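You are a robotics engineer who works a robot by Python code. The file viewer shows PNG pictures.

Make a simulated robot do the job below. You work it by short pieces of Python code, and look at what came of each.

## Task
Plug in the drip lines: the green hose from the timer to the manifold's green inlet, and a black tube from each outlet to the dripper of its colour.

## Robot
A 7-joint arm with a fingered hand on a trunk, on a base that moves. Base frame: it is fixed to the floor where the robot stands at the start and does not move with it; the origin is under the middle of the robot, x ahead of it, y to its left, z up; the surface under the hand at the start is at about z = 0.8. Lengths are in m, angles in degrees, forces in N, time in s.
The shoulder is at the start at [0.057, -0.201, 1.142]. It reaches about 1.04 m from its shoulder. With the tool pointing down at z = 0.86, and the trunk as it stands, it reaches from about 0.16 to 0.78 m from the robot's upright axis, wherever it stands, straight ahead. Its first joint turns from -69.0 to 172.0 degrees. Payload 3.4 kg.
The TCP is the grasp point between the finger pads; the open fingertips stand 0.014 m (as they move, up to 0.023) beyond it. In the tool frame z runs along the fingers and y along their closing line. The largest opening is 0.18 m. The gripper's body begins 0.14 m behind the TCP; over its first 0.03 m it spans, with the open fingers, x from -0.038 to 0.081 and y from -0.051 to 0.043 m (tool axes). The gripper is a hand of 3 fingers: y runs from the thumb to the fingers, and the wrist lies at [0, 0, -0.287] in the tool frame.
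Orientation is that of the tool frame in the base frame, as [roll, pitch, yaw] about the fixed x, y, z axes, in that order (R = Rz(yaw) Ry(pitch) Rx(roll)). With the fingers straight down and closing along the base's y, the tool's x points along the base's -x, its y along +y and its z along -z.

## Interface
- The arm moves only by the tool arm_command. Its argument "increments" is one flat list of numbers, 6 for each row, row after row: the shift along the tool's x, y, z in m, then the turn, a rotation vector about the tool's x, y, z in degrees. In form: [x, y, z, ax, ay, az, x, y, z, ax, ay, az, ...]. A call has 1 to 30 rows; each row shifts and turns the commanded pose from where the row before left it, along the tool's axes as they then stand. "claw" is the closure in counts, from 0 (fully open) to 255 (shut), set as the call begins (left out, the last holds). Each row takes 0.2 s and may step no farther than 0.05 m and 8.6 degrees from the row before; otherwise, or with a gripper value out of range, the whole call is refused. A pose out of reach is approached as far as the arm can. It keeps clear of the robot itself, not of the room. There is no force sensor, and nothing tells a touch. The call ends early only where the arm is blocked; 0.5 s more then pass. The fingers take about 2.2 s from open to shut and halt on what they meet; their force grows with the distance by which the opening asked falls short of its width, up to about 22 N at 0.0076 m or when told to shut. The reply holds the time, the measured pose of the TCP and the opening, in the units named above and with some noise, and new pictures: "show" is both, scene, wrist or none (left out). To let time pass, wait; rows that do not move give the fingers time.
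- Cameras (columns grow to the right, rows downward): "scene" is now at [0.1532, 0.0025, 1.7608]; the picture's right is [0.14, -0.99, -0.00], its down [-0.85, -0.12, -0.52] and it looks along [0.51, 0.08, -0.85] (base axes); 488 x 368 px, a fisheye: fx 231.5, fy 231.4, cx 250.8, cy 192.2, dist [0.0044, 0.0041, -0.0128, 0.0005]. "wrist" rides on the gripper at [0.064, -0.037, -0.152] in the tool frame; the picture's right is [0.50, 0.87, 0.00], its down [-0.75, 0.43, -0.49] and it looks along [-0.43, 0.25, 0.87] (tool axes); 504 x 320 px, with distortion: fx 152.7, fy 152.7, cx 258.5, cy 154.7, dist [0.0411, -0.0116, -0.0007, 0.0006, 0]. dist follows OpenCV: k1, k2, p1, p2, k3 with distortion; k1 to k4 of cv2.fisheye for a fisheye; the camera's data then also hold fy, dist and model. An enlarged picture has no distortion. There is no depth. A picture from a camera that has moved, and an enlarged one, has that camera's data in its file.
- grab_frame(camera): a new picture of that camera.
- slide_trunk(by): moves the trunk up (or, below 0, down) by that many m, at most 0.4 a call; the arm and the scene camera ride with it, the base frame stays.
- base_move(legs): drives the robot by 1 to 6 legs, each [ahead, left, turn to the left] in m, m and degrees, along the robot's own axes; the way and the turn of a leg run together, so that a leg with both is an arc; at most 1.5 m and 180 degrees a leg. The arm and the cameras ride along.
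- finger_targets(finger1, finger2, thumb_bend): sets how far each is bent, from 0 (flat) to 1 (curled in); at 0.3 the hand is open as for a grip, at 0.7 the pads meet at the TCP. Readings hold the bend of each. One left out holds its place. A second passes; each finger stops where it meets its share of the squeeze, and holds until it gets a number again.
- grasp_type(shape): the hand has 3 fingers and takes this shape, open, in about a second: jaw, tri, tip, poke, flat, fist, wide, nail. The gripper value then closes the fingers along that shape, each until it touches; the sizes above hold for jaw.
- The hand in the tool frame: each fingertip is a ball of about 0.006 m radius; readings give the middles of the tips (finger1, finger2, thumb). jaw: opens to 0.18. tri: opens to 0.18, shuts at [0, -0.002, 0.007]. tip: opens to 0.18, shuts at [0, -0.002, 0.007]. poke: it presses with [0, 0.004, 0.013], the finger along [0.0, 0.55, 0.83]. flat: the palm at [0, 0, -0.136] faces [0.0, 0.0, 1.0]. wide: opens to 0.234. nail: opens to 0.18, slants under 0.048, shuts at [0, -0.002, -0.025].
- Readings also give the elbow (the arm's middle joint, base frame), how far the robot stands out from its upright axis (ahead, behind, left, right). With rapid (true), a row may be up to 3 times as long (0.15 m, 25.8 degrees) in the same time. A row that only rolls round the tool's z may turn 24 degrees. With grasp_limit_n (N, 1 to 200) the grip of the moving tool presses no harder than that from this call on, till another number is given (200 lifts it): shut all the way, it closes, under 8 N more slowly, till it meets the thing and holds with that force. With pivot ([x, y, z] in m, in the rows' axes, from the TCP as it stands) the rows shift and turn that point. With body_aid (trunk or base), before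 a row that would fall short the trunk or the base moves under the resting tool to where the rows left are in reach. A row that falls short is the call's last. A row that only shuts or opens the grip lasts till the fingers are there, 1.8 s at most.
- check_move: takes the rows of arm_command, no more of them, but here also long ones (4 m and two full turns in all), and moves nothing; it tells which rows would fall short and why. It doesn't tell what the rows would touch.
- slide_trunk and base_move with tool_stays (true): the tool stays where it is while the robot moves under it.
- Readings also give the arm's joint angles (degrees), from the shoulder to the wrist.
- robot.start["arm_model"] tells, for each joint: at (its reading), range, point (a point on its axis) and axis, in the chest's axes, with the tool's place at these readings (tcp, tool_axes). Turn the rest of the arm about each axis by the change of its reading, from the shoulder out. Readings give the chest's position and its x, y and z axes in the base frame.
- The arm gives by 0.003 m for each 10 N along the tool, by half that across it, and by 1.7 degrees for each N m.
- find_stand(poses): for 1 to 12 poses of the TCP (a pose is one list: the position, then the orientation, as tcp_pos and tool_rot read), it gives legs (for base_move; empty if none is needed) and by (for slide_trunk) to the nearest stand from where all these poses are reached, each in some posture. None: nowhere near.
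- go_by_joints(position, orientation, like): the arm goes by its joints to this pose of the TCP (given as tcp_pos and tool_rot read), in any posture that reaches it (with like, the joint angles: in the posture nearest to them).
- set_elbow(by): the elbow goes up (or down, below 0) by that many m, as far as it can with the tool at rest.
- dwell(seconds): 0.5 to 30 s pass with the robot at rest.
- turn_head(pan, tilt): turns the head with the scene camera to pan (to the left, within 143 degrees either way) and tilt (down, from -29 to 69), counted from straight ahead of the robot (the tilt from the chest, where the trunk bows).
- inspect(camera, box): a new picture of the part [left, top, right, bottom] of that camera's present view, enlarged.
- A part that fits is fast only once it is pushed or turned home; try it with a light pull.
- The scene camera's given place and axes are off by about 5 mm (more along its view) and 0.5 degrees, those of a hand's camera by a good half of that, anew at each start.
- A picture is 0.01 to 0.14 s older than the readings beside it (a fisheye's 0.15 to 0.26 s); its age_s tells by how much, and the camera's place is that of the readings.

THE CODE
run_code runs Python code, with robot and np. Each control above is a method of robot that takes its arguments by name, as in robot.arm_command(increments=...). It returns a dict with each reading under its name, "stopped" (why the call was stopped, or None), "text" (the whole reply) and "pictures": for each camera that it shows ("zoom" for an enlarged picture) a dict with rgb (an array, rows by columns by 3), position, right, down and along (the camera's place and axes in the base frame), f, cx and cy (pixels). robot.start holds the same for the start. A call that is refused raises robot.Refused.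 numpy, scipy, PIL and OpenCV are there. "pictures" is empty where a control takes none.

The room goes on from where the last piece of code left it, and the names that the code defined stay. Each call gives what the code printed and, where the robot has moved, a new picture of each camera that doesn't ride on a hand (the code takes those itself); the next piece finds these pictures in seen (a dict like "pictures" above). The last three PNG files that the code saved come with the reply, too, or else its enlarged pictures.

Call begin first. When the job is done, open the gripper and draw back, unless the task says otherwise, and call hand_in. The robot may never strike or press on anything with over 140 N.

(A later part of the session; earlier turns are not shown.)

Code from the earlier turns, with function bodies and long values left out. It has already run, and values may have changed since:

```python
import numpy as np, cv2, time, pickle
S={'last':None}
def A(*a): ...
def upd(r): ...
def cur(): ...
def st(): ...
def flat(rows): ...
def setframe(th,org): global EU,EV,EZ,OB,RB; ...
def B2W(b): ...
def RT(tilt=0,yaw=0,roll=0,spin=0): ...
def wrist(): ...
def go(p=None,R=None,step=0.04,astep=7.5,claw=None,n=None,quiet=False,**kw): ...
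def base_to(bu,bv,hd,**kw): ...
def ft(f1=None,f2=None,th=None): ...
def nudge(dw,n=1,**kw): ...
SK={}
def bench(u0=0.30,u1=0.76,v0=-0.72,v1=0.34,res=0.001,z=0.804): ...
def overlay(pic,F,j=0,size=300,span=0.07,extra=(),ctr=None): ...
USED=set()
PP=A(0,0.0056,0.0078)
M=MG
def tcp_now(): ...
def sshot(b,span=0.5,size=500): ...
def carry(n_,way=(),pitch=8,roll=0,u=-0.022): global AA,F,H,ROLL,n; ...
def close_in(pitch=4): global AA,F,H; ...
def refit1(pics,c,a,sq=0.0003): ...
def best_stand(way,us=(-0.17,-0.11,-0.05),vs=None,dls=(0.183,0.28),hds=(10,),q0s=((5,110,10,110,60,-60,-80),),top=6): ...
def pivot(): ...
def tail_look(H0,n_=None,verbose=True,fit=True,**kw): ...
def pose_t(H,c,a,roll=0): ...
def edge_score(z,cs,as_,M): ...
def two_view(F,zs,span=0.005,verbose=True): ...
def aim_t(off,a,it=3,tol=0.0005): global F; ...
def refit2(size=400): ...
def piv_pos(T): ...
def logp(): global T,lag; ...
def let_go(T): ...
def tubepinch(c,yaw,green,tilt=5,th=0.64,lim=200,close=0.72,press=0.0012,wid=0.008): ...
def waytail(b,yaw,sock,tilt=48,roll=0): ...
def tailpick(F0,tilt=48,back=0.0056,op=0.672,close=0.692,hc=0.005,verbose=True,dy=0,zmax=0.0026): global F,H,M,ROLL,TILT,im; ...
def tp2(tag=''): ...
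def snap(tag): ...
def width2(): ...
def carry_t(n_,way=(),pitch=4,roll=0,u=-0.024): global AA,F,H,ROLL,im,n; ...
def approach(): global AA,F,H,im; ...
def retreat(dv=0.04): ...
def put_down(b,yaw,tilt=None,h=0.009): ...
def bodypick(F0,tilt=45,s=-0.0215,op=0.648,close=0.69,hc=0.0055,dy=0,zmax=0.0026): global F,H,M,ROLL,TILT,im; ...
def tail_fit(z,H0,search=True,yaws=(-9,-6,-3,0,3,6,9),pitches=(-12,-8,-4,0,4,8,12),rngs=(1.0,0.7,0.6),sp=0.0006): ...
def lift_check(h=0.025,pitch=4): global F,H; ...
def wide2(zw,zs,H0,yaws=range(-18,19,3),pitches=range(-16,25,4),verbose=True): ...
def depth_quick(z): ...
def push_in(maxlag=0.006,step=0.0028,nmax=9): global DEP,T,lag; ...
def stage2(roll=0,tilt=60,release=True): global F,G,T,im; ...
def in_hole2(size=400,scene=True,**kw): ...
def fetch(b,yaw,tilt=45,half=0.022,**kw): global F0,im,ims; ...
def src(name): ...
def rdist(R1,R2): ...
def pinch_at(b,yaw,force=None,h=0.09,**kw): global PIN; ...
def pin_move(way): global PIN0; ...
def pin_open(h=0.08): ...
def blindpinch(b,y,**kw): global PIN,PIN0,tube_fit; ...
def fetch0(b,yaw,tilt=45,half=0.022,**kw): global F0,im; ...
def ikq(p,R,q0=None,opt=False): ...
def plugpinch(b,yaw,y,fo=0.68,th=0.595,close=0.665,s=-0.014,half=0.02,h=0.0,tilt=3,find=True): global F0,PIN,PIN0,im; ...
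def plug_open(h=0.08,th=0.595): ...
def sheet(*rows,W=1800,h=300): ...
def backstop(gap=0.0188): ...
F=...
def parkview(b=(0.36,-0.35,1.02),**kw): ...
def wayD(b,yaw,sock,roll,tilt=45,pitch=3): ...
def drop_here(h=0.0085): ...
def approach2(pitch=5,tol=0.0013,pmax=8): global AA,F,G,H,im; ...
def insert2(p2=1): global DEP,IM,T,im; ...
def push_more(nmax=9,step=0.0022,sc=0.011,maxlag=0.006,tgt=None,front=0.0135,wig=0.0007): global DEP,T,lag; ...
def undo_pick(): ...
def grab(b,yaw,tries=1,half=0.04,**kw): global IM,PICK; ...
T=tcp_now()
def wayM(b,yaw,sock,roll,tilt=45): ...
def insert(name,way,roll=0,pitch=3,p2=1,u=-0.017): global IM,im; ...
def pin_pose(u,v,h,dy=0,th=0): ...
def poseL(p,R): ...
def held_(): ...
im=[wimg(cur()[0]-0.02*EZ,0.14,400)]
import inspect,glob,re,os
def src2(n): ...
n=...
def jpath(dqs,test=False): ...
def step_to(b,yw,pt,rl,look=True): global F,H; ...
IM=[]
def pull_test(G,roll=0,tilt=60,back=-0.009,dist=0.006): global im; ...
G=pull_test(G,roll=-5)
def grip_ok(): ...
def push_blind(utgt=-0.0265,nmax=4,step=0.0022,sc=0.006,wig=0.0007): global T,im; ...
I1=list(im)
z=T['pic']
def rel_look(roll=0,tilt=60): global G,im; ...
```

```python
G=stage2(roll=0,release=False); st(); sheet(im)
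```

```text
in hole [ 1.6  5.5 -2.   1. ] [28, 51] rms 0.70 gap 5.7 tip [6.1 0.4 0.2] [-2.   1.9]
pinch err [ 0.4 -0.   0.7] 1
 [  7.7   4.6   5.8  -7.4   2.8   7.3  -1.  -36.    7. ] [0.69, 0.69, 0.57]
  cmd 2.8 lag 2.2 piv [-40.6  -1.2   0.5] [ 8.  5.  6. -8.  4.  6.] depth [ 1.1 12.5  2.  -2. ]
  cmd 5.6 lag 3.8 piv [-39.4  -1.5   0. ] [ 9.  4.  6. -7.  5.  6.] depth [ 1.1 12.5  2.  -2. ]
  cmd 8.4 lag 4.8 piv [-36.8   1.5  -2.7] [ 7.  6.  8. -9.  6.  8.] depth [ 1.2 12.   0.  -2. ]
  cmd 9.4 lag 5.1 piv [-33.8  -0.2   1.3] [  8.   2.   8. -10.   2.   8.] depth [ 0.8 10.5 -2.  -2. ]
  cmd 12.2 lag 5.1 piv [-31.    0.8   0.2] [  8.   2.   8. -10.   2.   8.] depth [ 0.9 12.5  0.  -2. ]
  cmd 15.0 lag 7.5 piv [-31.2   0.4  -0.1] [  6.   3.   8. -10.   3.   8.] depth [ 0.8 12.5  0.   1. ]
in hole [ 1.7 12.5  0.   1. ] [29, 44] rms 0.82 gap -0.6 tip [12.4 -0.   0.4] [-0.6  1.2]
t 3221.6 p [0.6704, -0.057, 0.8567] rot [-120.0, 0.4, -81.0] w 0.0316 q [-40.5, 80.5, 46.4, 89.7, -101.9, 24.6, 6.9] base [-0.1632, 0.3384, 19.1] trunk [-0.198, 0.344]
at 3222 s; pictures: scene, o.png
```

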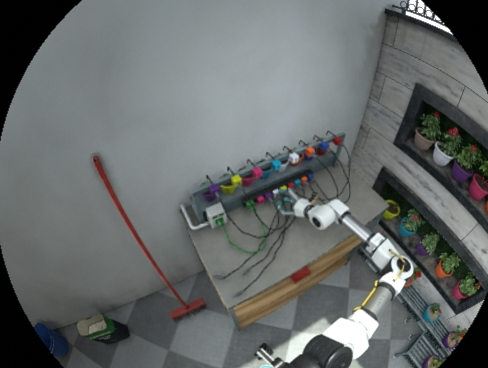

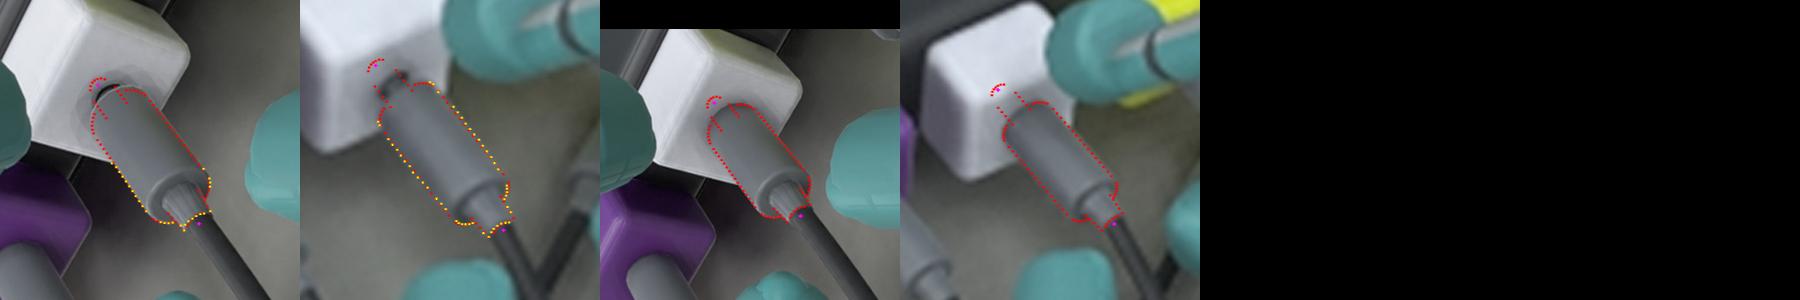

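```python
USED.add('Mwhite')
nudge(-0.02*EU+0.05*EZ,3); r=go(B2W([0.56,-0.15,0.99]),RT(42,5,0,-90),step=0.03); st()
r=go(B2W([0.48,-0.10,1.0]),RT(35,30,0,-90),step=0.03); st()
base_to(-0.16,0.43,10); upd(robot.dwell(seconds=3)); st()
sheet([bench(0.3,0.76,-0.45,0.34,0.0006)],h=770,W=1900)
```

```text
t 3224.5 p [0.5779, -0.0629, 0.9897] rot [-138.2, -0.2, -76.4] w 0.0316 q [-35.8, 79.6, 72.7, 93.3, -95.3, 73.7, -2.2] base [-0.1631, 0.3384, 19.1] trunk [-0.198, 0.344]
t 3225.9 p [0.4898, -0.0239, 1.0007] rot [-144.9, 0.2, -51.2] w 0.0316 q [-33.8, 77.1, 75.4, 94.2, -81.9, 88.8, -25.3] base [-0.1633, 0.3384, 19.1] trunk [-0.198, 0.344]
base [-0.1577  0.4277  9.83  ]
t 3232.3 p [0.4294, 0.0355, 1.0] rot [-145.0, 0.1, -51.3] w 0.0316 q [-33.7, 77.0, 75.4, 94.3, -82.0, 89.0, -25.3] base [-0.221, 0.3974, 18.7] trunk [-0.203, 0.339]
at 3232 s; pictures: scene, o.png
```

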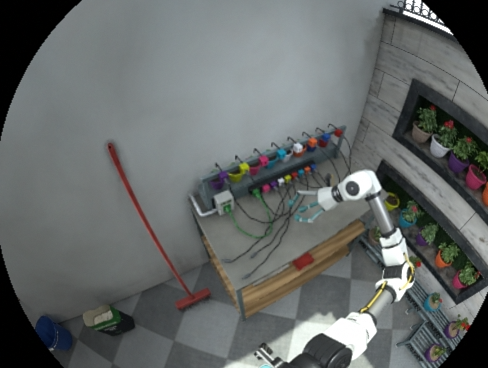

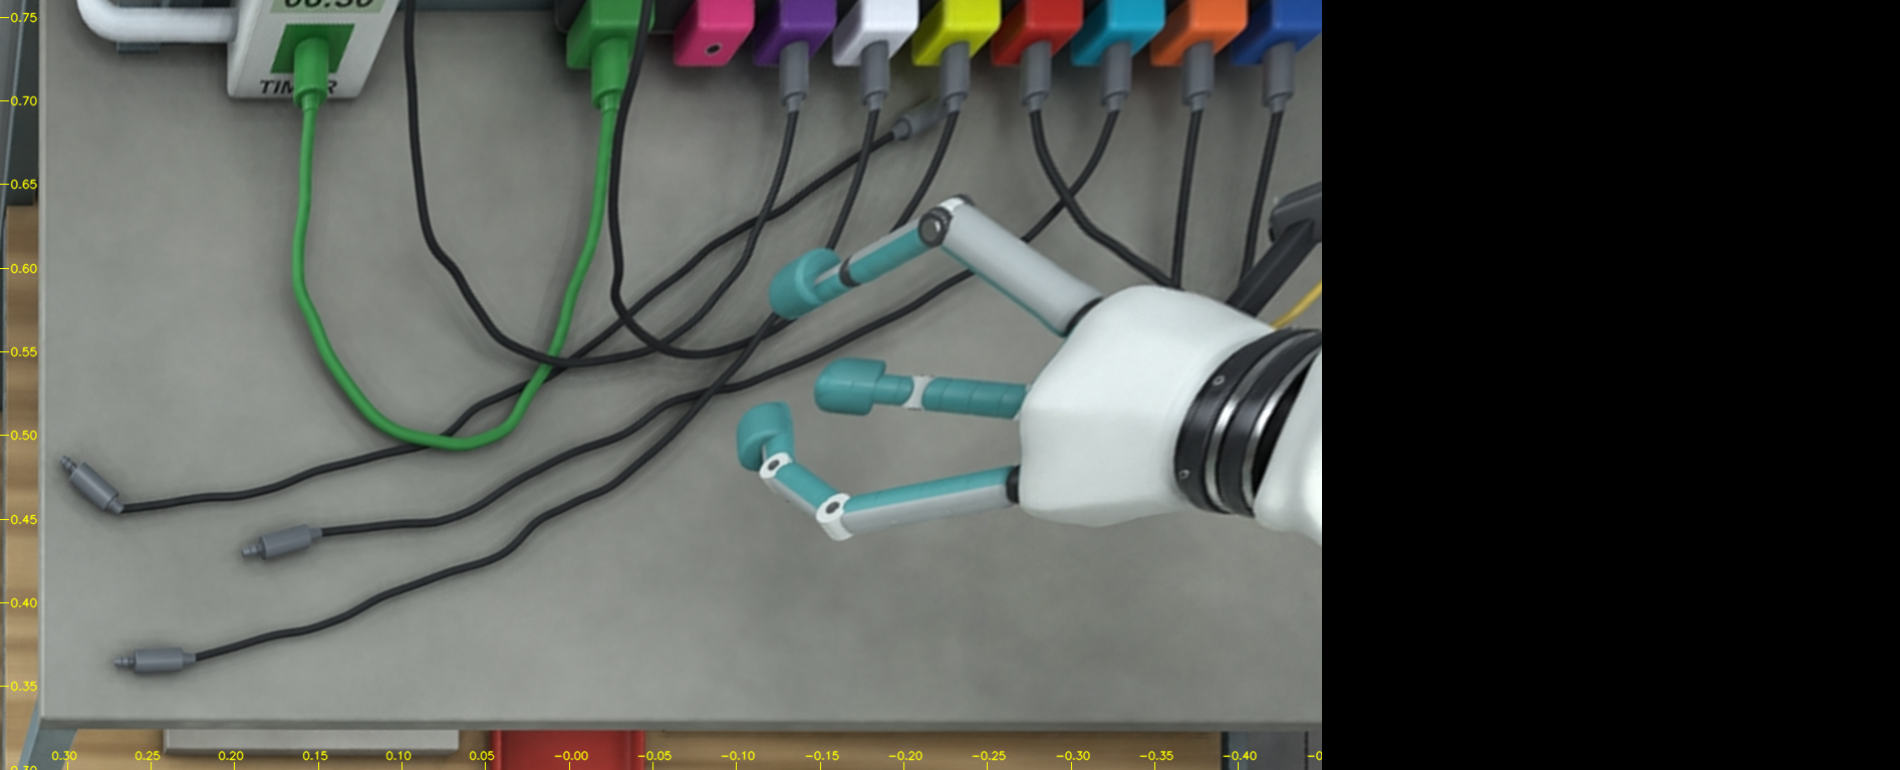

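```python
r=go(B2W([0.39,0.19,0.93]),RT(40,90,0,-90),step=0.03); st(); print(S['last']['elbow'])
r=robot.set_elbow(by=0.08); upd(r); st()
ok=grab((0.365,0.244),92,tries=3,tilt=45,s=-0.021,th=0.56,half=0.025); print(ok); st(); sheet(IM)
```

```text
t 3234.7 p [0.3579, 0.2457, 0.9307] rot [-139.7, 0.1, 8.6] w 0.0316 q [-37.9, 91.6, 52.9, 98.1, -50.6, 80.0, -72.8] base [-0.219, 0.3926, 19.0] trunk [-0.196, 0.346]
[0.0827, -0.1172, 1.094]
t 3236.7 p [0.3578, 0.246, 0.931] rot [-139.6, 0.1, 8.6] w 0.0316 q [-41.1, 92.7, 50.0, 97.3, -49.9, 76.7, -75.4] base [-0.2191, 0.3926, 19.0] trunk [-0.196, 0.346]
hunt [0.366 0.256 0.809] 92 1.69
bodypick err mm: s 0.1 y 0.8 z 1.9 [67] plug z 6.5 [[0.0168, 0.0086, 0.0068], [-0.0172, 0.0096, 0.0065]]
   now s 0.5 y 0.8 z 2.3 [[0.0168, 0.0086, 0.0068], [-0.0172, 0.0096, 0.0065]]
   now s 0.6 y 1.8 z 0.2 [[0.0162, 0.0071, 0.0058], [-0.0186, 0.0074, 0.0064]]
a [ 11.5   7.4   9.  -11.1   7.    7.9  -0.3 -36.9   7.1] [0.67, 0.67, 0.56]
b z 819.1 [ 10.2   6.4  10.6 -11.1   7.    7.9  -0.3 -36.9   7.1] [0.67, 0.67, 0.56]
3249.2  ang [105.   -0.1] inhand [11.6 48.8] e [-4.7 -1.1  1. ] [56] rms 0.71 sc 1.58 piv [ 0.8 13.8 10.7]
width 21.1 [ 11.4  12.7  12.1  -9.7  14.8   9.3  -0.3 -36.9   7.1] [0.65, 0.66, 0.56]
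bad grip
hunt [0.368 0.257 0.809] 97 1.71
bodypick err mm: s -0.1 y 0.3 z 1.6 [67] plug z 6.5 [[0.0164, 0.0083, 0.0066], [-0.0163, 0.008, 0.0069]]
   now s -0.1 y 0.8 z 0.2 [[0.0159, 0.0068, 0.0057], [-0.0169, 0.0075, 0.0063]]
a [ 12.4   6.5   9.2 -10.2   6.6   8.3  -0.3 -36.9   7.1] [0.67, 0.67, 0.56]
b z 817.1 [ 11.6   5.6   7.4 -11.7   6.9   6.1  -0.3 -36.9   7.1] [0.67, 0.67, 0.56]
3265.1  ang [109.4   1.2] inhand [11.2 48. ] e [-7.3 -1.1  0.1] [53] rms 0.66 sc 1.61 piv [ 2.9 10.9  8.2]
width 21.4 [ 13.6   9.6   9.1  -7.8  12.2   7.3  -0.3 -36.9   7.1] [0.65, 0.67, 0.56]
bad grip
hunt [0.368 0.253 0.809] 110 1.67
bodypick err mm: s 0.1 y 0.9 z 1.1 [68] plug z 6.0 [[0.0173, 0.0085, 0.0071], [-0.0168, 0.008, 0.0068]]
   now s -0.1 y 1.0 z 1.0 [[0.0173, 0.0085, 0.0071], [-0.0168, 0.008, 0.0068]]
   now s -0.2 y 1.2 z 0.7 [[0.0159, 0.0085, 0.0077], [-0.0165, 0.0067, 0.0071]]
a [ 12.7   8.7   6.2 -10.9   8.4   6.4  -0.3 -36.9   7.1] [0.66, 0.67, 0.56]
b z 817.6 [ 11.3   9.7   4.7 -12.5   8.7   5.7  -0.3 -36.9   7.1] [0.67, 0.67, 0.56]
3282.5  ang [99.  1.] inhand [-10.3  48. ] e [-7.1  0.1  0. ] [57] rms 0.74 sc 1.82 piv [0.7 9.4 8.3]
width 23.8 [ 12.6   9.4   8.8 -11.2   9.5   7.8  -0.3 -36.9   7.1] [0.65, 0.67, 0.56]
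bad grip
False
t 3287.7 p [0.3329, 0.2935, 0.8313] rot [-134.7, 0.2, 28.2] w 0.0402 q [-46.4, 104.9, 35.0, 94.2, -34.9, 70.5, -104.2] base [-0.2191, 0.3925, 19.0] trunk [-0.2, 0.342]
at 3288 s; pictures: scene, o.png
```

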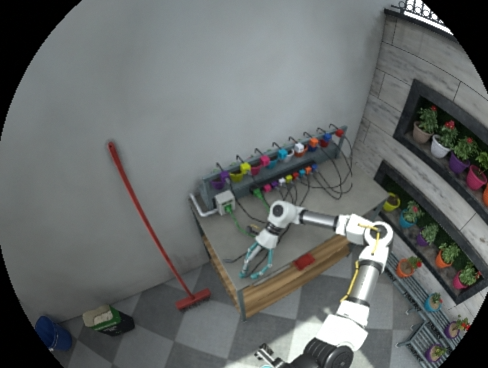

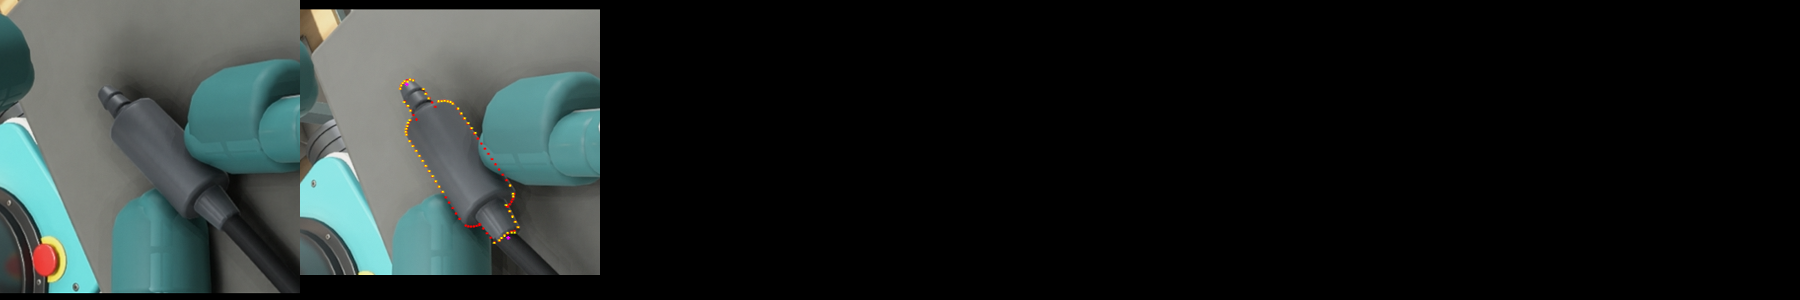

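```python
ok=grab((0.369,0.241),100,tries=3,tilt=45,s=-0.021,th=0.56,half=0.025); print(ok); st(); sheet(IM)
```

```text
hunt [0.373 0.257 0.809] 92 1.7
bodypick err mm: s -0.0 y 1.0 z 1.2 [65] plug z 5.9 [[0.0173, 0.0091, 0.0073], [-0.0188, 0.0076, 0.0075]]
   now s -0.9 y 1.1 z 1.6 [[0.0162, 0.0083, 0.007], [-0.0171, 0.0097, 0.0061]]
   now s 0.8 y 1.0 z 1.5 [[0.0173, 0.0085, 0.0065], [-0.0164, 0.0073, 0.0074]]
a [ 12.1  10.7   4.3 -11.9   8.2   7.5  -0.3 -36.9   7.1] [0.66, 0.66, 0.56]
b z 817.1 [ 11.5   8.3   5.5 -11.9   8.1   5.8  -0.3 -36.9   7.1] [0.67, 0.67, 0.56]
3301.1  ang [100.9   2.6] inhand [ 9.7 45.8] e [-10.9   1.5  -0.6] [18] rms 1.19 sc 0.71 piv [ 2.2 10.4  7.4]
width 22.6 [ 13.5   7.9   8.1  -9.1  12.9   6.8  -0.3 -36.9   7.1] [0.65, 0.66, 0.56]
bad grip
hunt [0.377 0.264 0.809] 98 1.86
bodypick err mm: s -0.4 y 0.6 z 1.3 [69] plug z 7.4 [[0.0171, 0.0081, 0.007], [-0.0168, 0.0083, 0.0067]]
   now s -1.3 y 1.1 z 2.7 [[0.0175, 0.0104, 0.0072], [-0.0168, 0.0112, 0.0066]]
   now s -0.3 y -5.2 z 0.8 [[0.0173, 0.0065, 0.0067], [-0.0155, 0.0051, 0.0079]]
not at the place
False
t 3314.3 p [0.3412, 0.2948, 0.8176] rot [-134.9, 0.1, 14.6] w 0.0324 q [-38.2, 98.4, 28.3, 100.5, -39.0, 60.6, -92.9] base [-0.2191, 0.3924, 19.0] trunk [-0.196, 0.347]
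at 3314 s; pictures: scene, o.png
```

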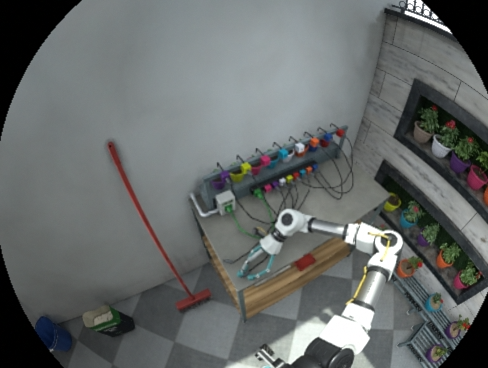

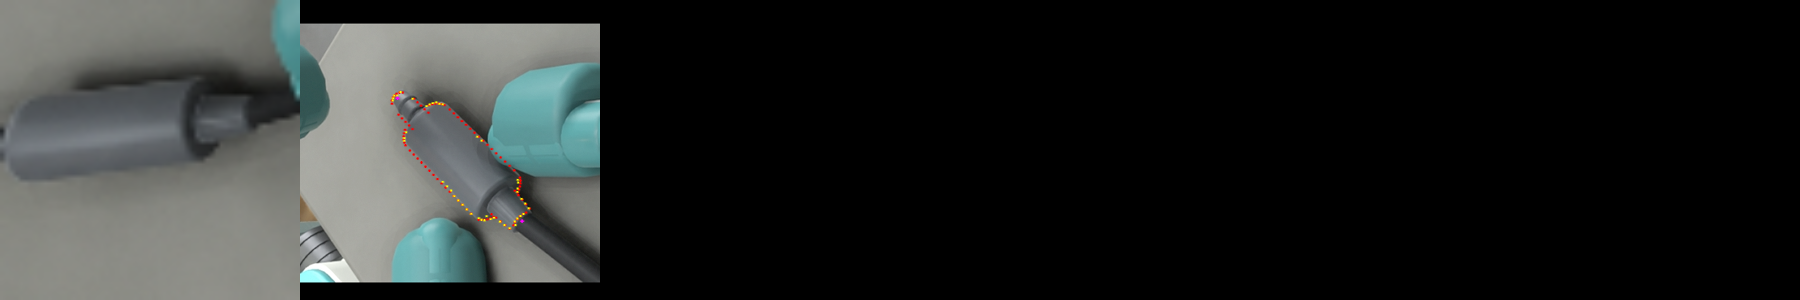

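```python
ft(0.618,0.618,None); nudge(0.015*EZ,2)
ok=grab((0.379,0.25),97,tries=3,tilt=45,s=-0.0205,th=0.56,half=0.025); print(ok); st(); sheet(IM)
```

```text
hunt [0.386 0.263 0.809] 93 1.65
bodypick err mm: s 0.4 y -0.2 z 1.2 [71] plug z 6.4 [[0.0167, 0.0073, 0.0067], [-0.0165, 0.0081, 0.0069]]
   now s -0.3 y -0.3 z 1.2 [[0.0157, 0.0073, 0.0082], [-0.0165, 0.0081, 0.0069]]
   now s 0.7 y 0.2 z -0.4 [[0.0159, 0.0068, 0.0062], [-0.0172, 0.0064, 0.007]]
a [ 12.    6.8   7.  -11.4   6.7   7.9  -0.3 -36.9   7.1] [0.67, 0.67, 0.56]
b z 814.9 [ 12.1   3.8   6.4 -11.4   3.9   6.1  -0.3 -36.9   7.1] [0.68, 0.68, 0.56]
3329.2  ang [96.6  5.1] inhand [ 1.1 44.3] e [-5.  -0.4 -0.6] [55] rms 0.71 sc 1.73 piv [ 1.7 -0.3  7. ]
width 23.5 [ 13.5   0.8   7.2 -10.   -1.4   6.9  -0.3 -36.9   7.1] [0.68, 0.69, 0.56]
bad grip
hunt [0.383 0.269 0.809] 103 1.84
bodypick err mm: s -0.9 y -0.5 z 1.6 [69] plug z 5.6 [[0.0173, 0.0087, 0.0071], [-0.0167, 0.0092, 0.0067]]
   now s -1.1 y -0.6 z 1.8 [[0.0173, 0.0087, 0.0071], [-0.0168, 0.0092, 0.0081]]
   now s -1.0 y 0.4 z 1.0 [[0.0163, 0.0077, 0.0073], [-0.0169, 0.0091, 0.0063]]
a [ 12.   10.4   4.6 -11.9  11.    5.   -0.3 -36.9   7.1] [0.66, 0.66, 0.56]
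b z 817.6 [ 11.    8.6   5.1 -11.3   8.3   6.   -0.3 -36.9   7.1] [0.67, 0.67, 0.56]
3346.9  ang [99.9  0.9] inhand [-2.2 48.4] e [-7.9 -2.1  0.8] [51] rms 0.78 sc 1.96 piv [-0.9 15.2  7.6]
width 23.2 [ 10.7  15.7   7.8 -12.5  14.8   7.5  -0.3 -36.9   7.1] [0.65, 0.65, 0.56]
bad grip
hunt [0.387 0.263 0.809] 106 1.66
bodypick err mm: s 0.7 y 1.0 z 2.1 [69] plug z 6.6 [[0.0176, 0.0081, 0.0071], [-0.0174, 0.0081, 0.0072]]
   now s 0.3 y 1.4 z 1.8 [[0.016, 0.0073, 0.0069], [-0.0174, 0.0081, 0.0072]]
   now s 0.1 y 0.1 z -0.1 [[0.0174, 0.0079, 0.0065], [-0.0167, 0.007, 0.0068]]
a [ 12.8   7.4   8.7 -11.1   7.    9.   -0.3 -36.9   7.1] [0.66, 0.67, 0.56]
b z 814.5 [ 12.1   5.1   6.  -11.3   4.4   8.1  -0.3 -36.9   7.1] [0.67, 0.68, 0.56]
3364.4  ang [ 94.2 -19.5] inhand [-11.4  69.2] e [-2.9 -0.1  0.1] [32] rms 0.83 sc 0.76 piv [4.7 4.5 6.7]
width 15.0 [ 12.2  12.8  10.4  -2.8  -3.9   3.   -0.3 -36.9   7.1] [0.65, 0.72, 0.56]
bad grip
False
t 3369.2 p [0.3527, 0.2997, 0.827] rot [-135.1, -0.1, 25.2] w 0.0351 q [-38.4, 107.9, 25.6, 94.3, -30.2, 66.8, -105.1] base [-0.219, 0.3925, 19.0] trunk [-0.191, 0.352]
at 3369 s; pictures: scene, o.png
```

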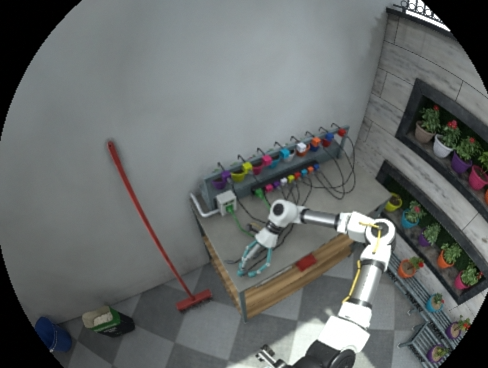

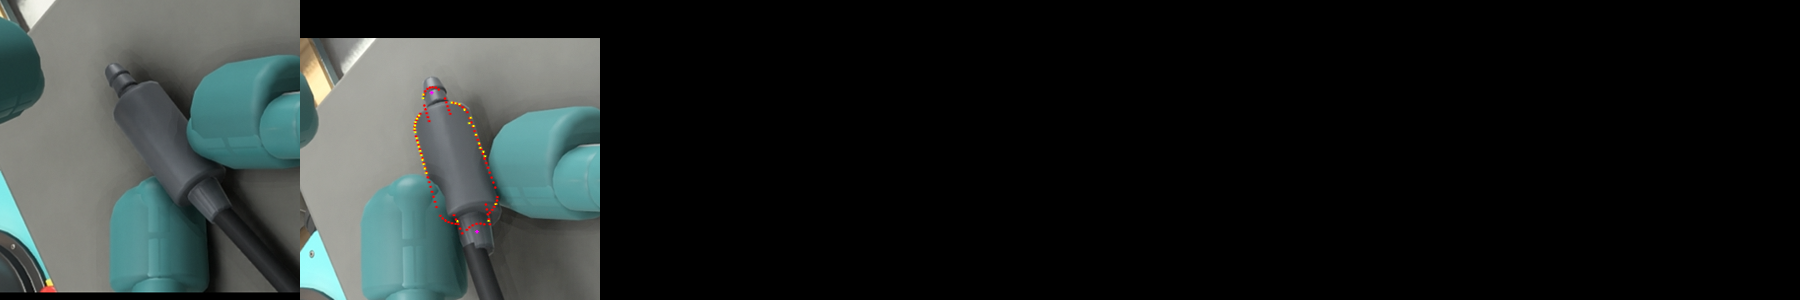

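```python
def grip_ok():
    T=np.array(S['last']['fingertips']); y=T[:2,1]
    return F['sc']>0.8 and F['n'][0]>=20 and abs(F['inh'][0])<9 and 0.0058<y.mean()<0.0162 and abs(y[0]-y[1])<0.0035 and 0.0203<width2()<0.0245
ft(0.618,0.618,None); nudge(0.01*EZ,2)
ok=grab((0.392,0.252),95,tries=3,tilt=45,s=-0.021,th=0.56,half=0.03); print(ok); st(); sheet(IM)
```

```text
hunt [0.392 0.261 0.809] 103 1.63
bodypick err mm: s 0.9 y 0.0 z 0.1 [70] plug z 5.7 [[0.017, 0.0084, 0.0074], [-0.0174, 0.0073, 0.0067]]
a [ 14.5   8.    5.5 -18.    6.4   6.6  -0.3 -36.9   7.1] [0.66, 0.65, 0.56]
b z 817.3 [ 12.4   6.3   7.4 -10.1   8.7   6.9  -0.3 -36.9   7.1] [0.67, 0.67, 0.56]
3381.5  ang [88.6 -2.8] inhand [-13.7  51.7] e [-6.1 -1.4 -0.4] [48] rms 0.74 sc 1.73 piv [ 0.4 13.   7.9]
width 20.7 [ 10.8  17.2   8.4  -9.9   8.8   7.5  -0.3 -36.9   7.1] [0.65, 0.67, 0.56]
bad grip
hunt [0.408 0.272 0.809] 102 1.76
bodypick err mm: s 0.1 y -0.4 z 1.0 [72] plug z 6.1 [[0.0171, 0.0074, 0.0064], [-0.0173, 0.0096, 0.007]]
   now s -0.6 y -0.8 z 2.0 [[0.0164, 0.0103, 0.007], [-0.0158, 0.0097, 0.0081]]
   now s -0.7 y 0.2 z 0.3 [[0.0161, 0.007, 0.0059], [-0.0161, 0.0078, 0.0064]]
a [ 11.6   6.1   6.5 -11.5   6.6   7.9  -0.3 -36.9   7.1] [0.67, 0.67, 0.56]
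b z 816.4 [ 12.    6.5   5.8  -9.7   7.2   6.7  -0.3 -36.9   7.1] [0.67, 0.68, 0.56]
3399.5  ang [95.4  0. ] inhand [-8.6 48.8] e [-7.5 -1.5  0.6] [51] rms 0.76 sc 1.85 piv [ 1.8 14.8  7. ]
width 21.2 [ 12.4  16.3   6.9  -8.8  13.2   7.2  -0.3 -36.9   7.1] [0.64, 0.67, 0.56]
True
t 3399.5 p [0.3688, 0.3085, 0.8255] rot [-131.2, 0.1, 22.9] w 0.0401 q [-42.4, 109.9, 25.5, 91.7, -23.0, 65.4, -109.2] base [-0.219, 0.3925, 19.0] trunk [-0.196, 0.346]
at 3399 s; pictures: scene, o.png
```

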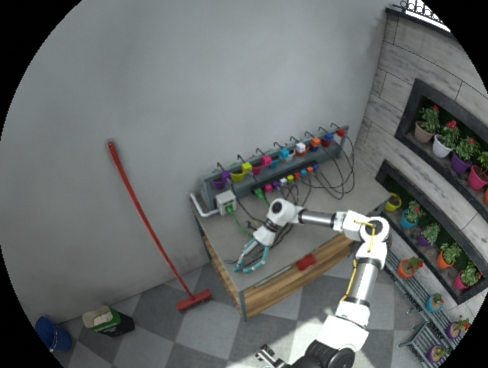

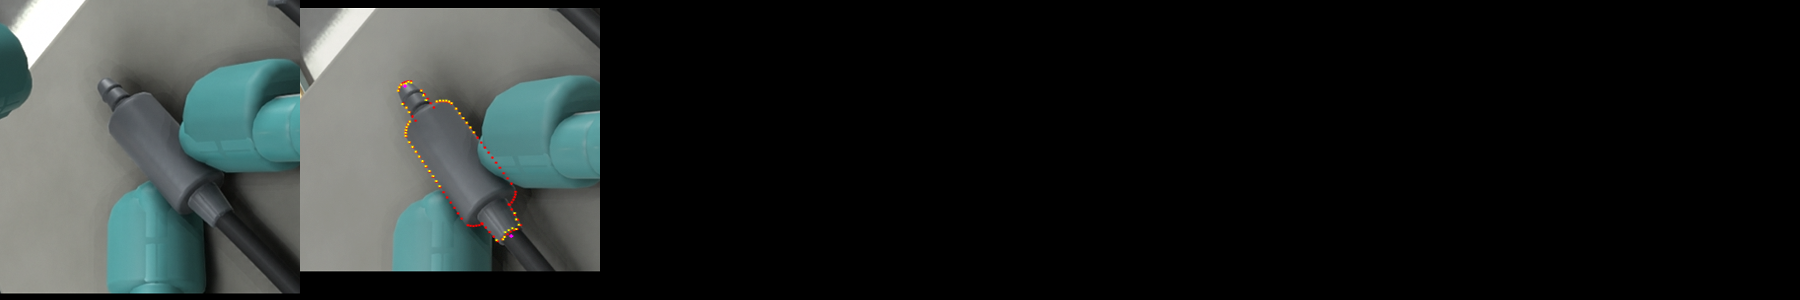

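```python
IM=[]
ok=step_to([0.35,0.20,0.87],90,4,0) and step_to([0.32,0.11,0.96],72,6,0)
sheet(IM,[sshot((0.52,-0.05,0.9),0.5,600),wrist()['rgb']],h=400)
```

```text
3400.9  ang [89.2  6.7] inhand [-9.1 46.4] e [-7.6 -1.5  0.7] [49] rms 0.42 sc 1.87 piv [ 1.8 14.8  7. ]
True w 21.2 [ 12.4  16.3   6.9  -8.8  13.2   7.2  -0.3 -36.9   7.1] [0.64, 0.67, 0.56]
   q [-23.4, 83.7, 28.3, 97.5, -43.0, 80.7, -91.8]
3402.6  ang [72.9  8. ] inhand [-8.5 44. ] e [-7.4 -1.4  0.5] [44] rms 0.61 sc 1.82 piv [ 1.8 14.8  7. ]
True w 21.2 [ 12.4  16.3   6.9  -8.8  13.2   7.2  -0.3 -36.9   7.1] [0.64, 0.67, 0.56]
   q [-24.2, 67.3, 59.5, 99.9, -54.4, 97.7, -67.7]
at 3403 s; pictures: scene, o.png
```

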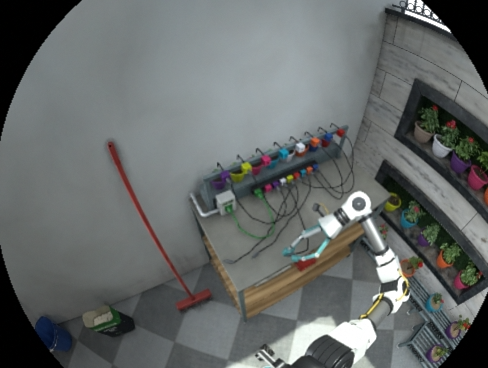

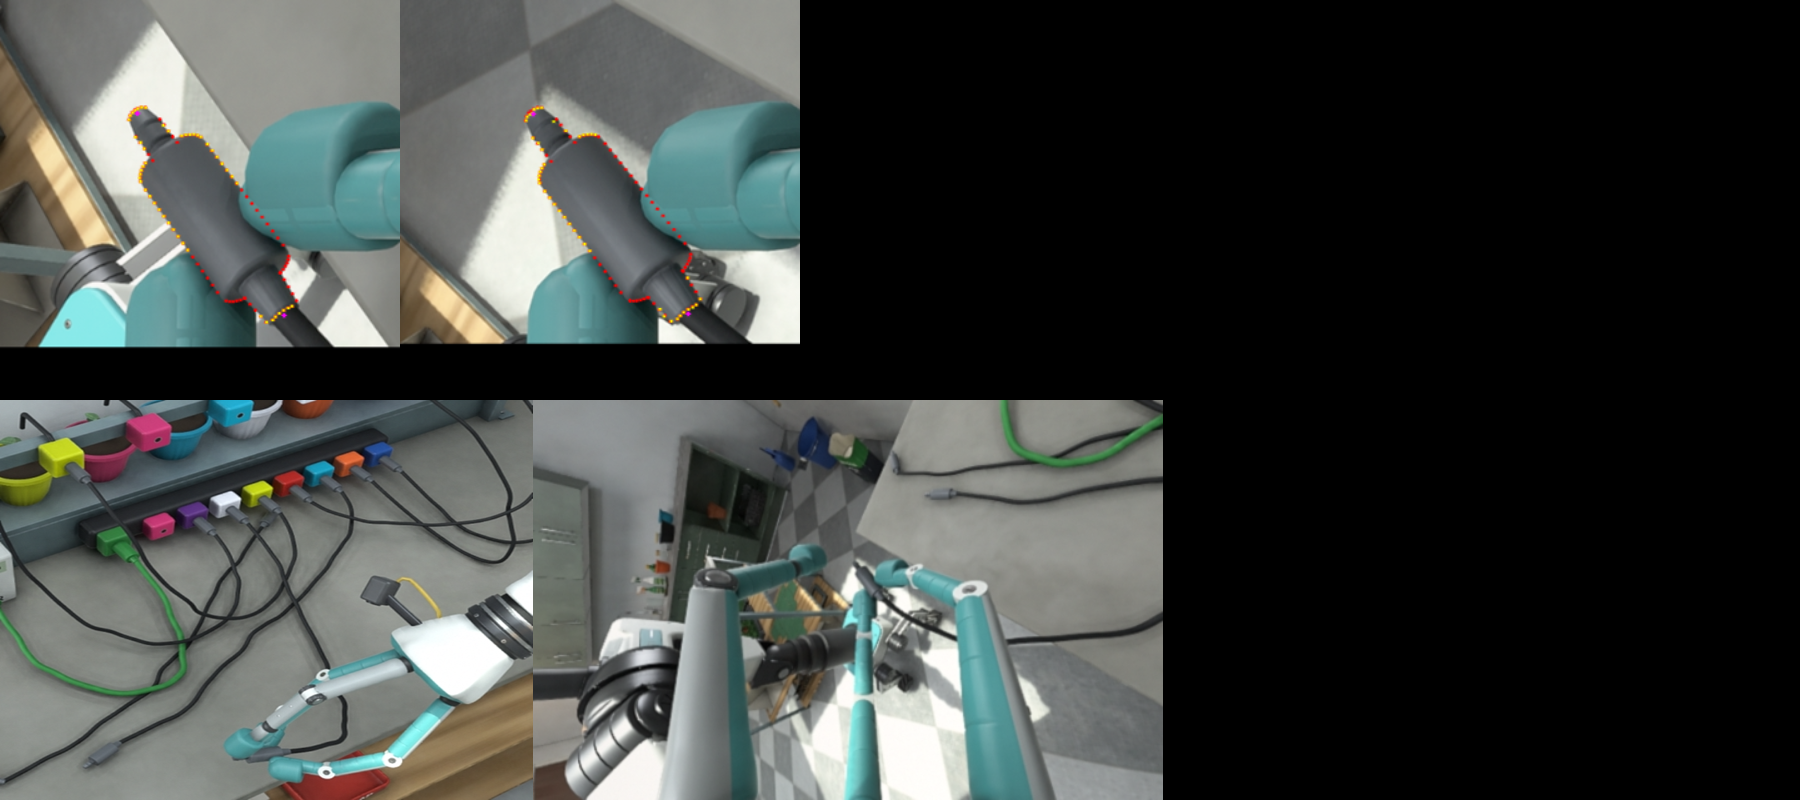

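```python
IM=[]
ok=step_to([0.39,0.02,1.06],42,7,5) and step_to([0.48,-0.09,1.10],12,6,8)
if ok:
    base_to(-0.12,0.36,10); upd(robot.dwell(seconds=3)); st()
    ok=step_to([0.58,-0.23,1.07],0,5,8)
sheet(IM,[sshot((0.55,-0.2,0.95),0.5,600),wrist()['rgb']],h=400)
```

```text
3404.4  ang [41.2  9.4] inhand [-8.8 41.9] e [-7.4 -1.4  0.2] [56] rms 0.55 sc 2.01 piv [ 1.8 14.8  7. ]
True w 21.2 [ 12.4  16.3   6.9  -8.8  13.2   7.2  -0.3 -36.9   7.1] [0.64, 0.67, 0.56]
   q [-21.9, 72.9, 72.8, 90.7, -62.5, 95.4, -41.0]
3406.3  ang [11.8  7. ] inhand [-9.2 40.9] e [-7.3 -1.4  0.1] [53] rms 0.74 sc 2.03 piv [ 1.8 14.8  7. ]
True w 21.2 [ 12.4  16.3   6.9  -8.8  13.2   7.2  -0.3 -36.9   7.1] [0.64, 0.67, 0.56]
   q [-21.1, 81.1, 75.9, 78.6, -78.0, 89.8, -23.6]
base [-0.1221  0.3649  9.93  ]
t 3412.9 p [0.5154, -0.0784, 1.1113] rot [-130.8, 7.2, -59.2] w 0.0411 q [-21.0, 80.8, 76.0, 78.9, -78.1, 89.9, -23.5] base [-0.1791, 0.3419, 19.0] trunk [-0.198, 0.345]
3414.5  ang [-2.6  7.8] inhand [-11.6  37.9] e [-7.1 -1.1  0.1] [44] rms 0.60 sc 1.72 piv [ 2.1 14.9  6.4]
True w 22.1 [ 13.1  17.7   6.5  -9.   12.1   6.4  -0.3 -36.9   7.1] [0.64, 0.67, 0.56]
   q [-23.1, 86.7, 69.2, 66.6, -81.3, 80.3, -23.0]
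at 3415 s; pictures: scene, o.png
```

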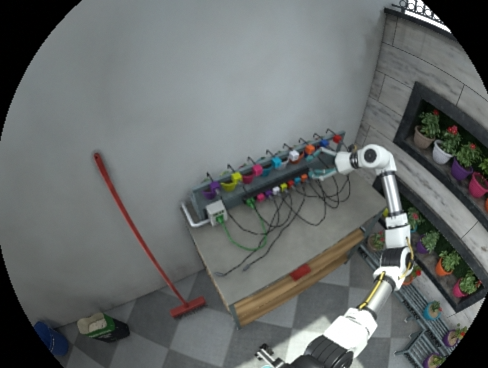

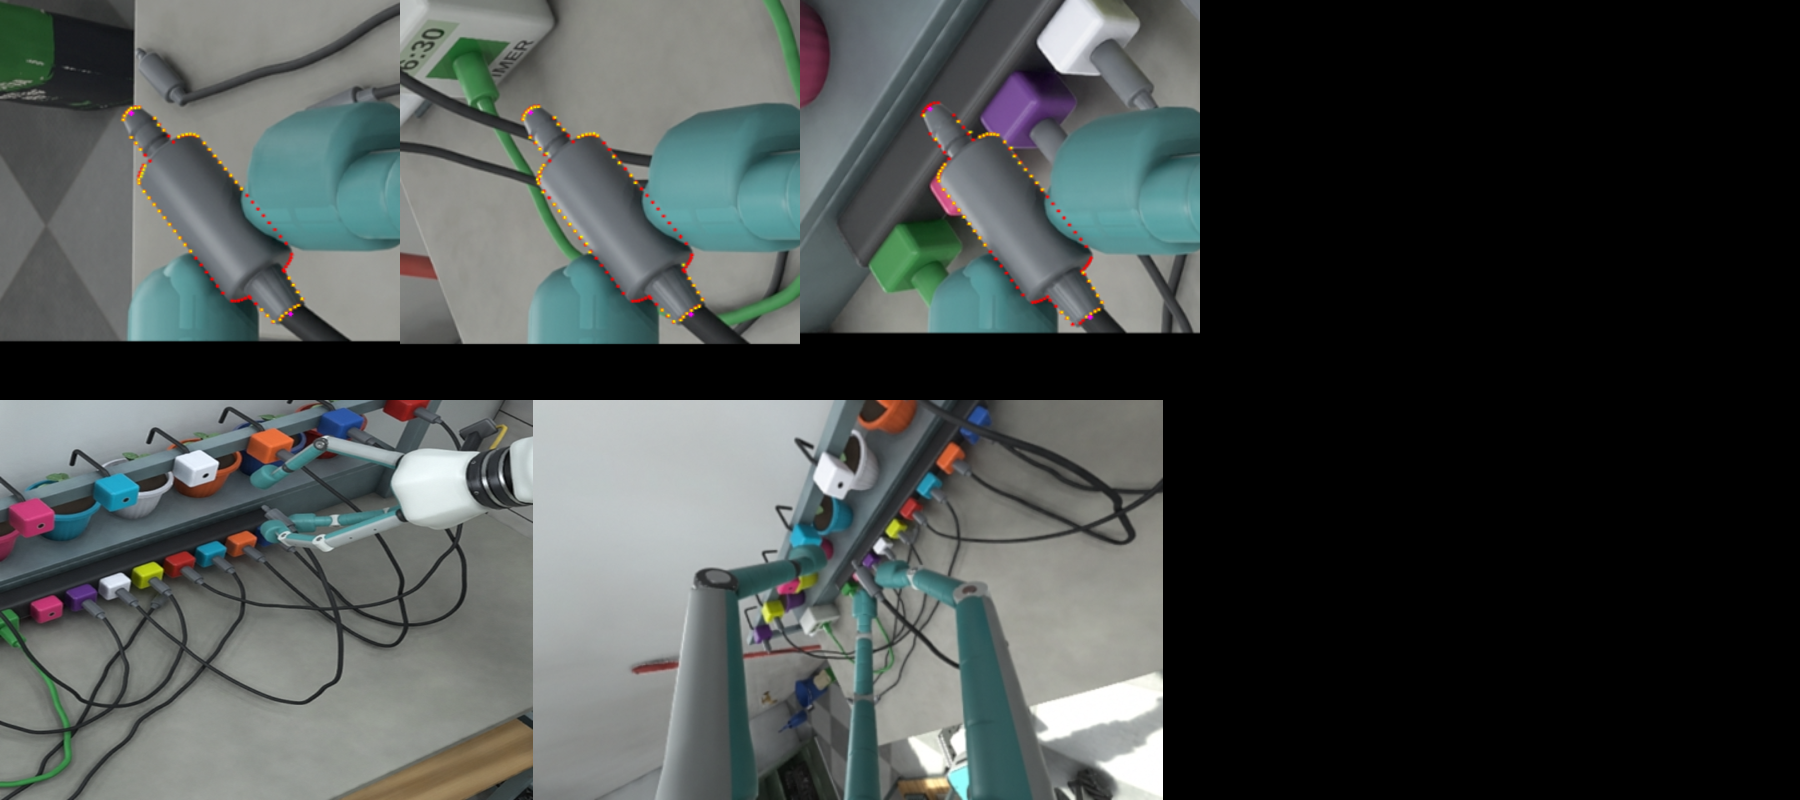

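```python
IM=[]
ok=carry_t('Dwhite',way=[([0.64,-0.247,1.045],0,5,12)],pitch=5,roll=15,u=-0.017); IM+=list(im); tp2()
if ok:
    ok=approach2(pitch=3); tp2(); IM+=im[-1:]
print(ok); st(); sheet(IM,h=400)
```

```text
True width 22.1 [-43.3, 105.7, 56.9, 32.9, -44.7, 74.3, -43.9]
3417.5 holes 3 True tip [-17.4   0.   -1.4] ang [-0.6  4.2] inhand [-12.2  38.5] e [-7.2 -1.  -0.3] [33] rms 0.53 sc 0.72 piv [ 2.1 14.9  6.4]
wide 1.52 [36] [-0.2  3.6] [-17.5  -0.1  -1.3]
two views: t [ 4.  -0.5] sc 1.71 [35, 21] rms 0.79 tip [-16.6   1.8  -3.2] [-0.4  4.2] e [-6.6  0.8 -2.2] sd [0.08 0.1  0.11 0.29 0.32]
 [ 13.1  17.7   6.5  -9.   12.1   6.4  -0.3 -36.9   7.1] [0.64, 0.67, 0.56]
  aim [-4.2 -0.  -0.6] [0.1 3. ] 3 True
two views: t [2.  1.5] sc 1.47 [33, 13] rms 0.57 tip [-4.4 -0.1 -1. ] [0.3 2.2] e [-6.9  0.6 -1.6] sd [0.06 0.08 0.09 0.37 0.4 ]
 [ 13.5  18.4   7.4  -9.   12.1   6.4  -0.3 -36.9   7.1] [0.64, 0.67, 0.56]
True
t 3418.4 p [0.7012, -0.1441, 1.0483] rot [-135.3, 14.9, -67.7] w 0.0416 q [-49.6, 112.0, 56.4, 21.0, -37.4, 78.9, -48.2] base [-0.1777, 0.3392, 18.8] trunk [-0.198, 0.345]
at 3418 s; pictures: scene, o.png
```

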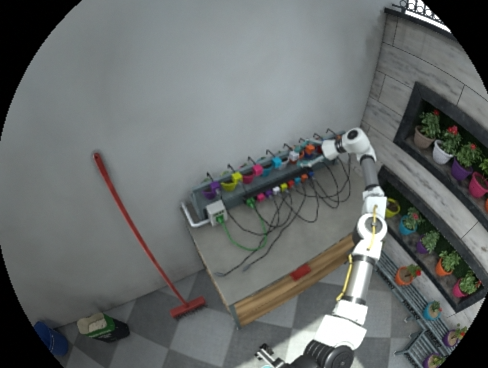

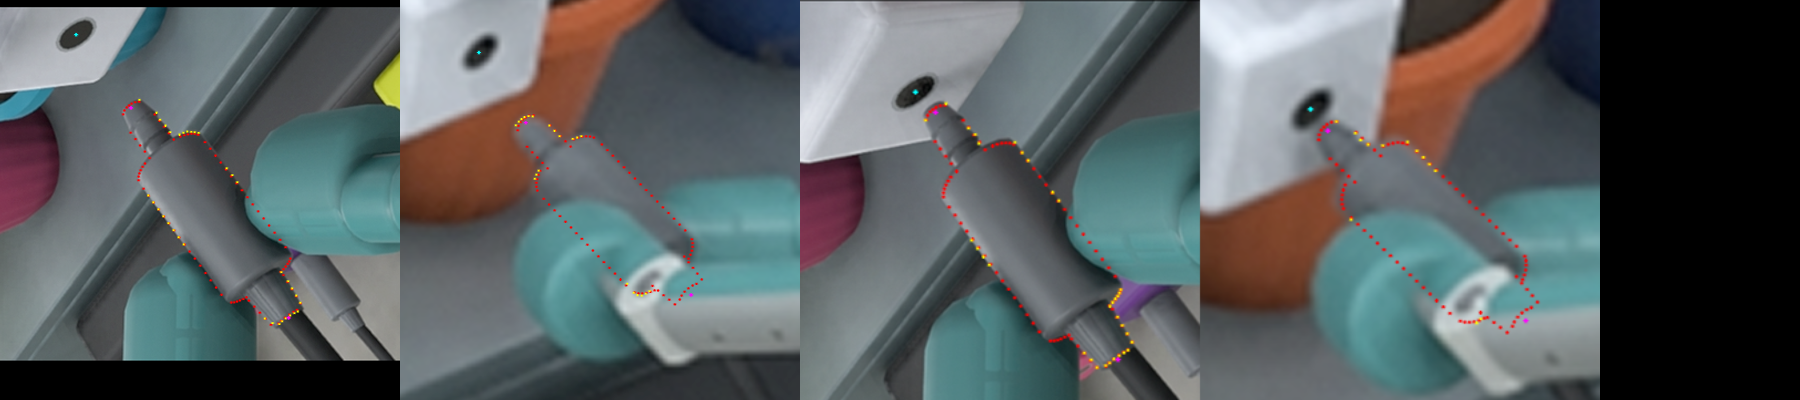

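```python
nudge(-0.035*EU,3)
base_to(-0.08,0.31,10,tool_stays=True); upd(robot.dwell(seconds=4)); st(); tp2()
IM=[]
ok=carry_t('Dwhite',way=[],pitch=5,roll=15,u=-0.017); IM+=list(im); tp2()
if ok:
    ok=approach2(pitch=3); tp2(); IM+=im[-1:]
print(ok); st(); sheet(IM,h=400)
```

```text
base [-0.0842  0.3129 10.03  ]
t 3427.7 p [0.6659, -0.1492, 1.0493] rot [-135.3, 15.0, -67.7] w 0.0416 q [-25.0, 91.2, 57.8, 59.5, -66.3, 76.7, -26.8] base [-0.1316, 0.2967, 18.9] trunk [-0.198, 0.344]
 [ 13.5  18.4   7.4  -9.   12.1   6.4  -0.3 -36.9   7.1] [0.64, 0.67, 0.56]
True width 22.5 [-26.7, 91.8, 55.9, 59.2, -62.9, 71.0, -28.9]
3429.1 holes 3 True tip [-19.   -3.4   0.9] ang [-1.5  6.3] inhand [-12.9  38.1] e [-7.5 -1.4  0.6] [39] rms 0.43 sc 0.73 piv [ 2.3 15.2  6.9]
wide 1.48 [38] [-1.   5.7] [-19.2  -3.5   0.9]
two views: t [ 4.  -0.5] sc 1.78 [38, 0] rms 0.36 tip [-19.2  -3.5   0.9] [-0.9  5.6] e [-7.7 -1.7  1.1] sd [0.08 0.14 0.17 0.53 0.63]
 [ 13.5  18.4   7.4  -9.   12.1   6.4  -0.3 -36.9   7.1] [0.64, 0.67, 0.56]
  aim [-3.4  0.6 -0.1] [-0.1  3. ] 3 True
two views: t [2. 1.] sc 1.66 [39, 10] rms 0.63 tip [-3.6 -0.5  0.9] [-1.7  4.4] e [-7.1  0.4 -1.4] sd [0.05 0.08 0.09 0.26 0.3 ]
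 [ 13.5  18.4   7.4  -9.   12.1   6.4  -0.3 -36.9   7.1] [0.64, 0.67, 0.56]
True
t 3430.3 p [0.7025, -0.143, 1.0482] rot [-134.3, 14.4, -68.0] w 0.0417 q [-28.7, 96.5, 53.7, 54.2, -58.9, 71.5, -30.2] base [-0.1316, 0.2967, 18.9] trunk [-0.198, 0.344]
at 3430 s; pictures: scene, o.png
```

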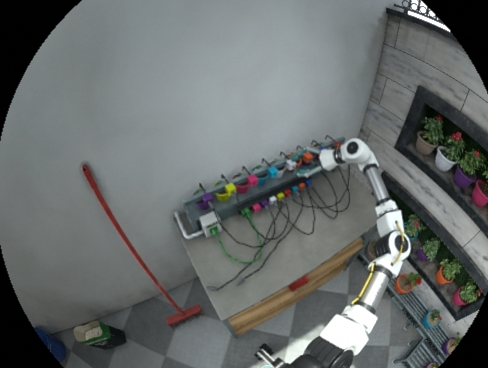

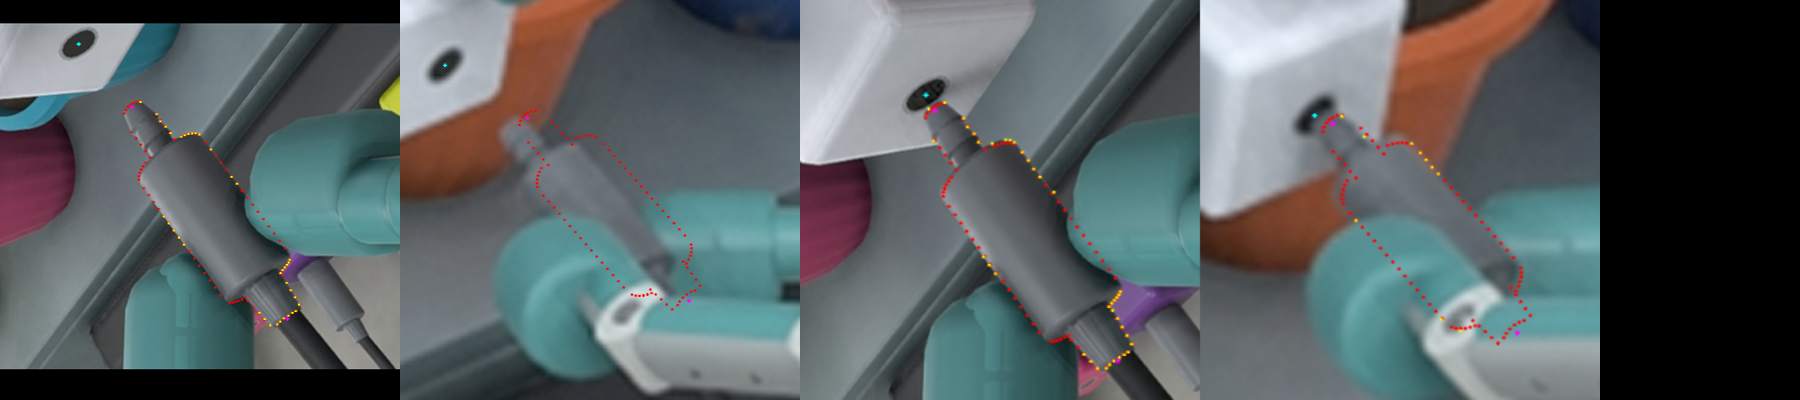

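```python
d=A(0.002-F['tip'][0],-F['tip'][1],-F['tip'][2]); nudge(RB@(d*A(0.45,1,1))); nudge(RB@(d*A(0.55,0,0))); S['lag']=0
T=tcp_now(); I1=[overlay(T['pic'],dict(c=SK[n].copy(),a=EU,M=M),None,size=400,span=0.06,ctr=SK[n]-0.018*EU)]; print((piv_pos(T)*1000).round(1)); tp2()
push_blind(utgt=-0.026,nmax=3,sc=0.010); sheet(I1+im,h=400)
```

```text
[-27.4   4.9   2.7]
 [  7.8  16.8   6.3 -12.    4.7   8.6  -0.3 -36.9   7.1] [0.66, 0.67, 0.56]
  cmd 0.2 lag -0.8 piv [-25.6   0.3   4.6] [ 3. 11.  5. -8.  5.  7.]
at 3434 s; pictures: scene, o.png
```

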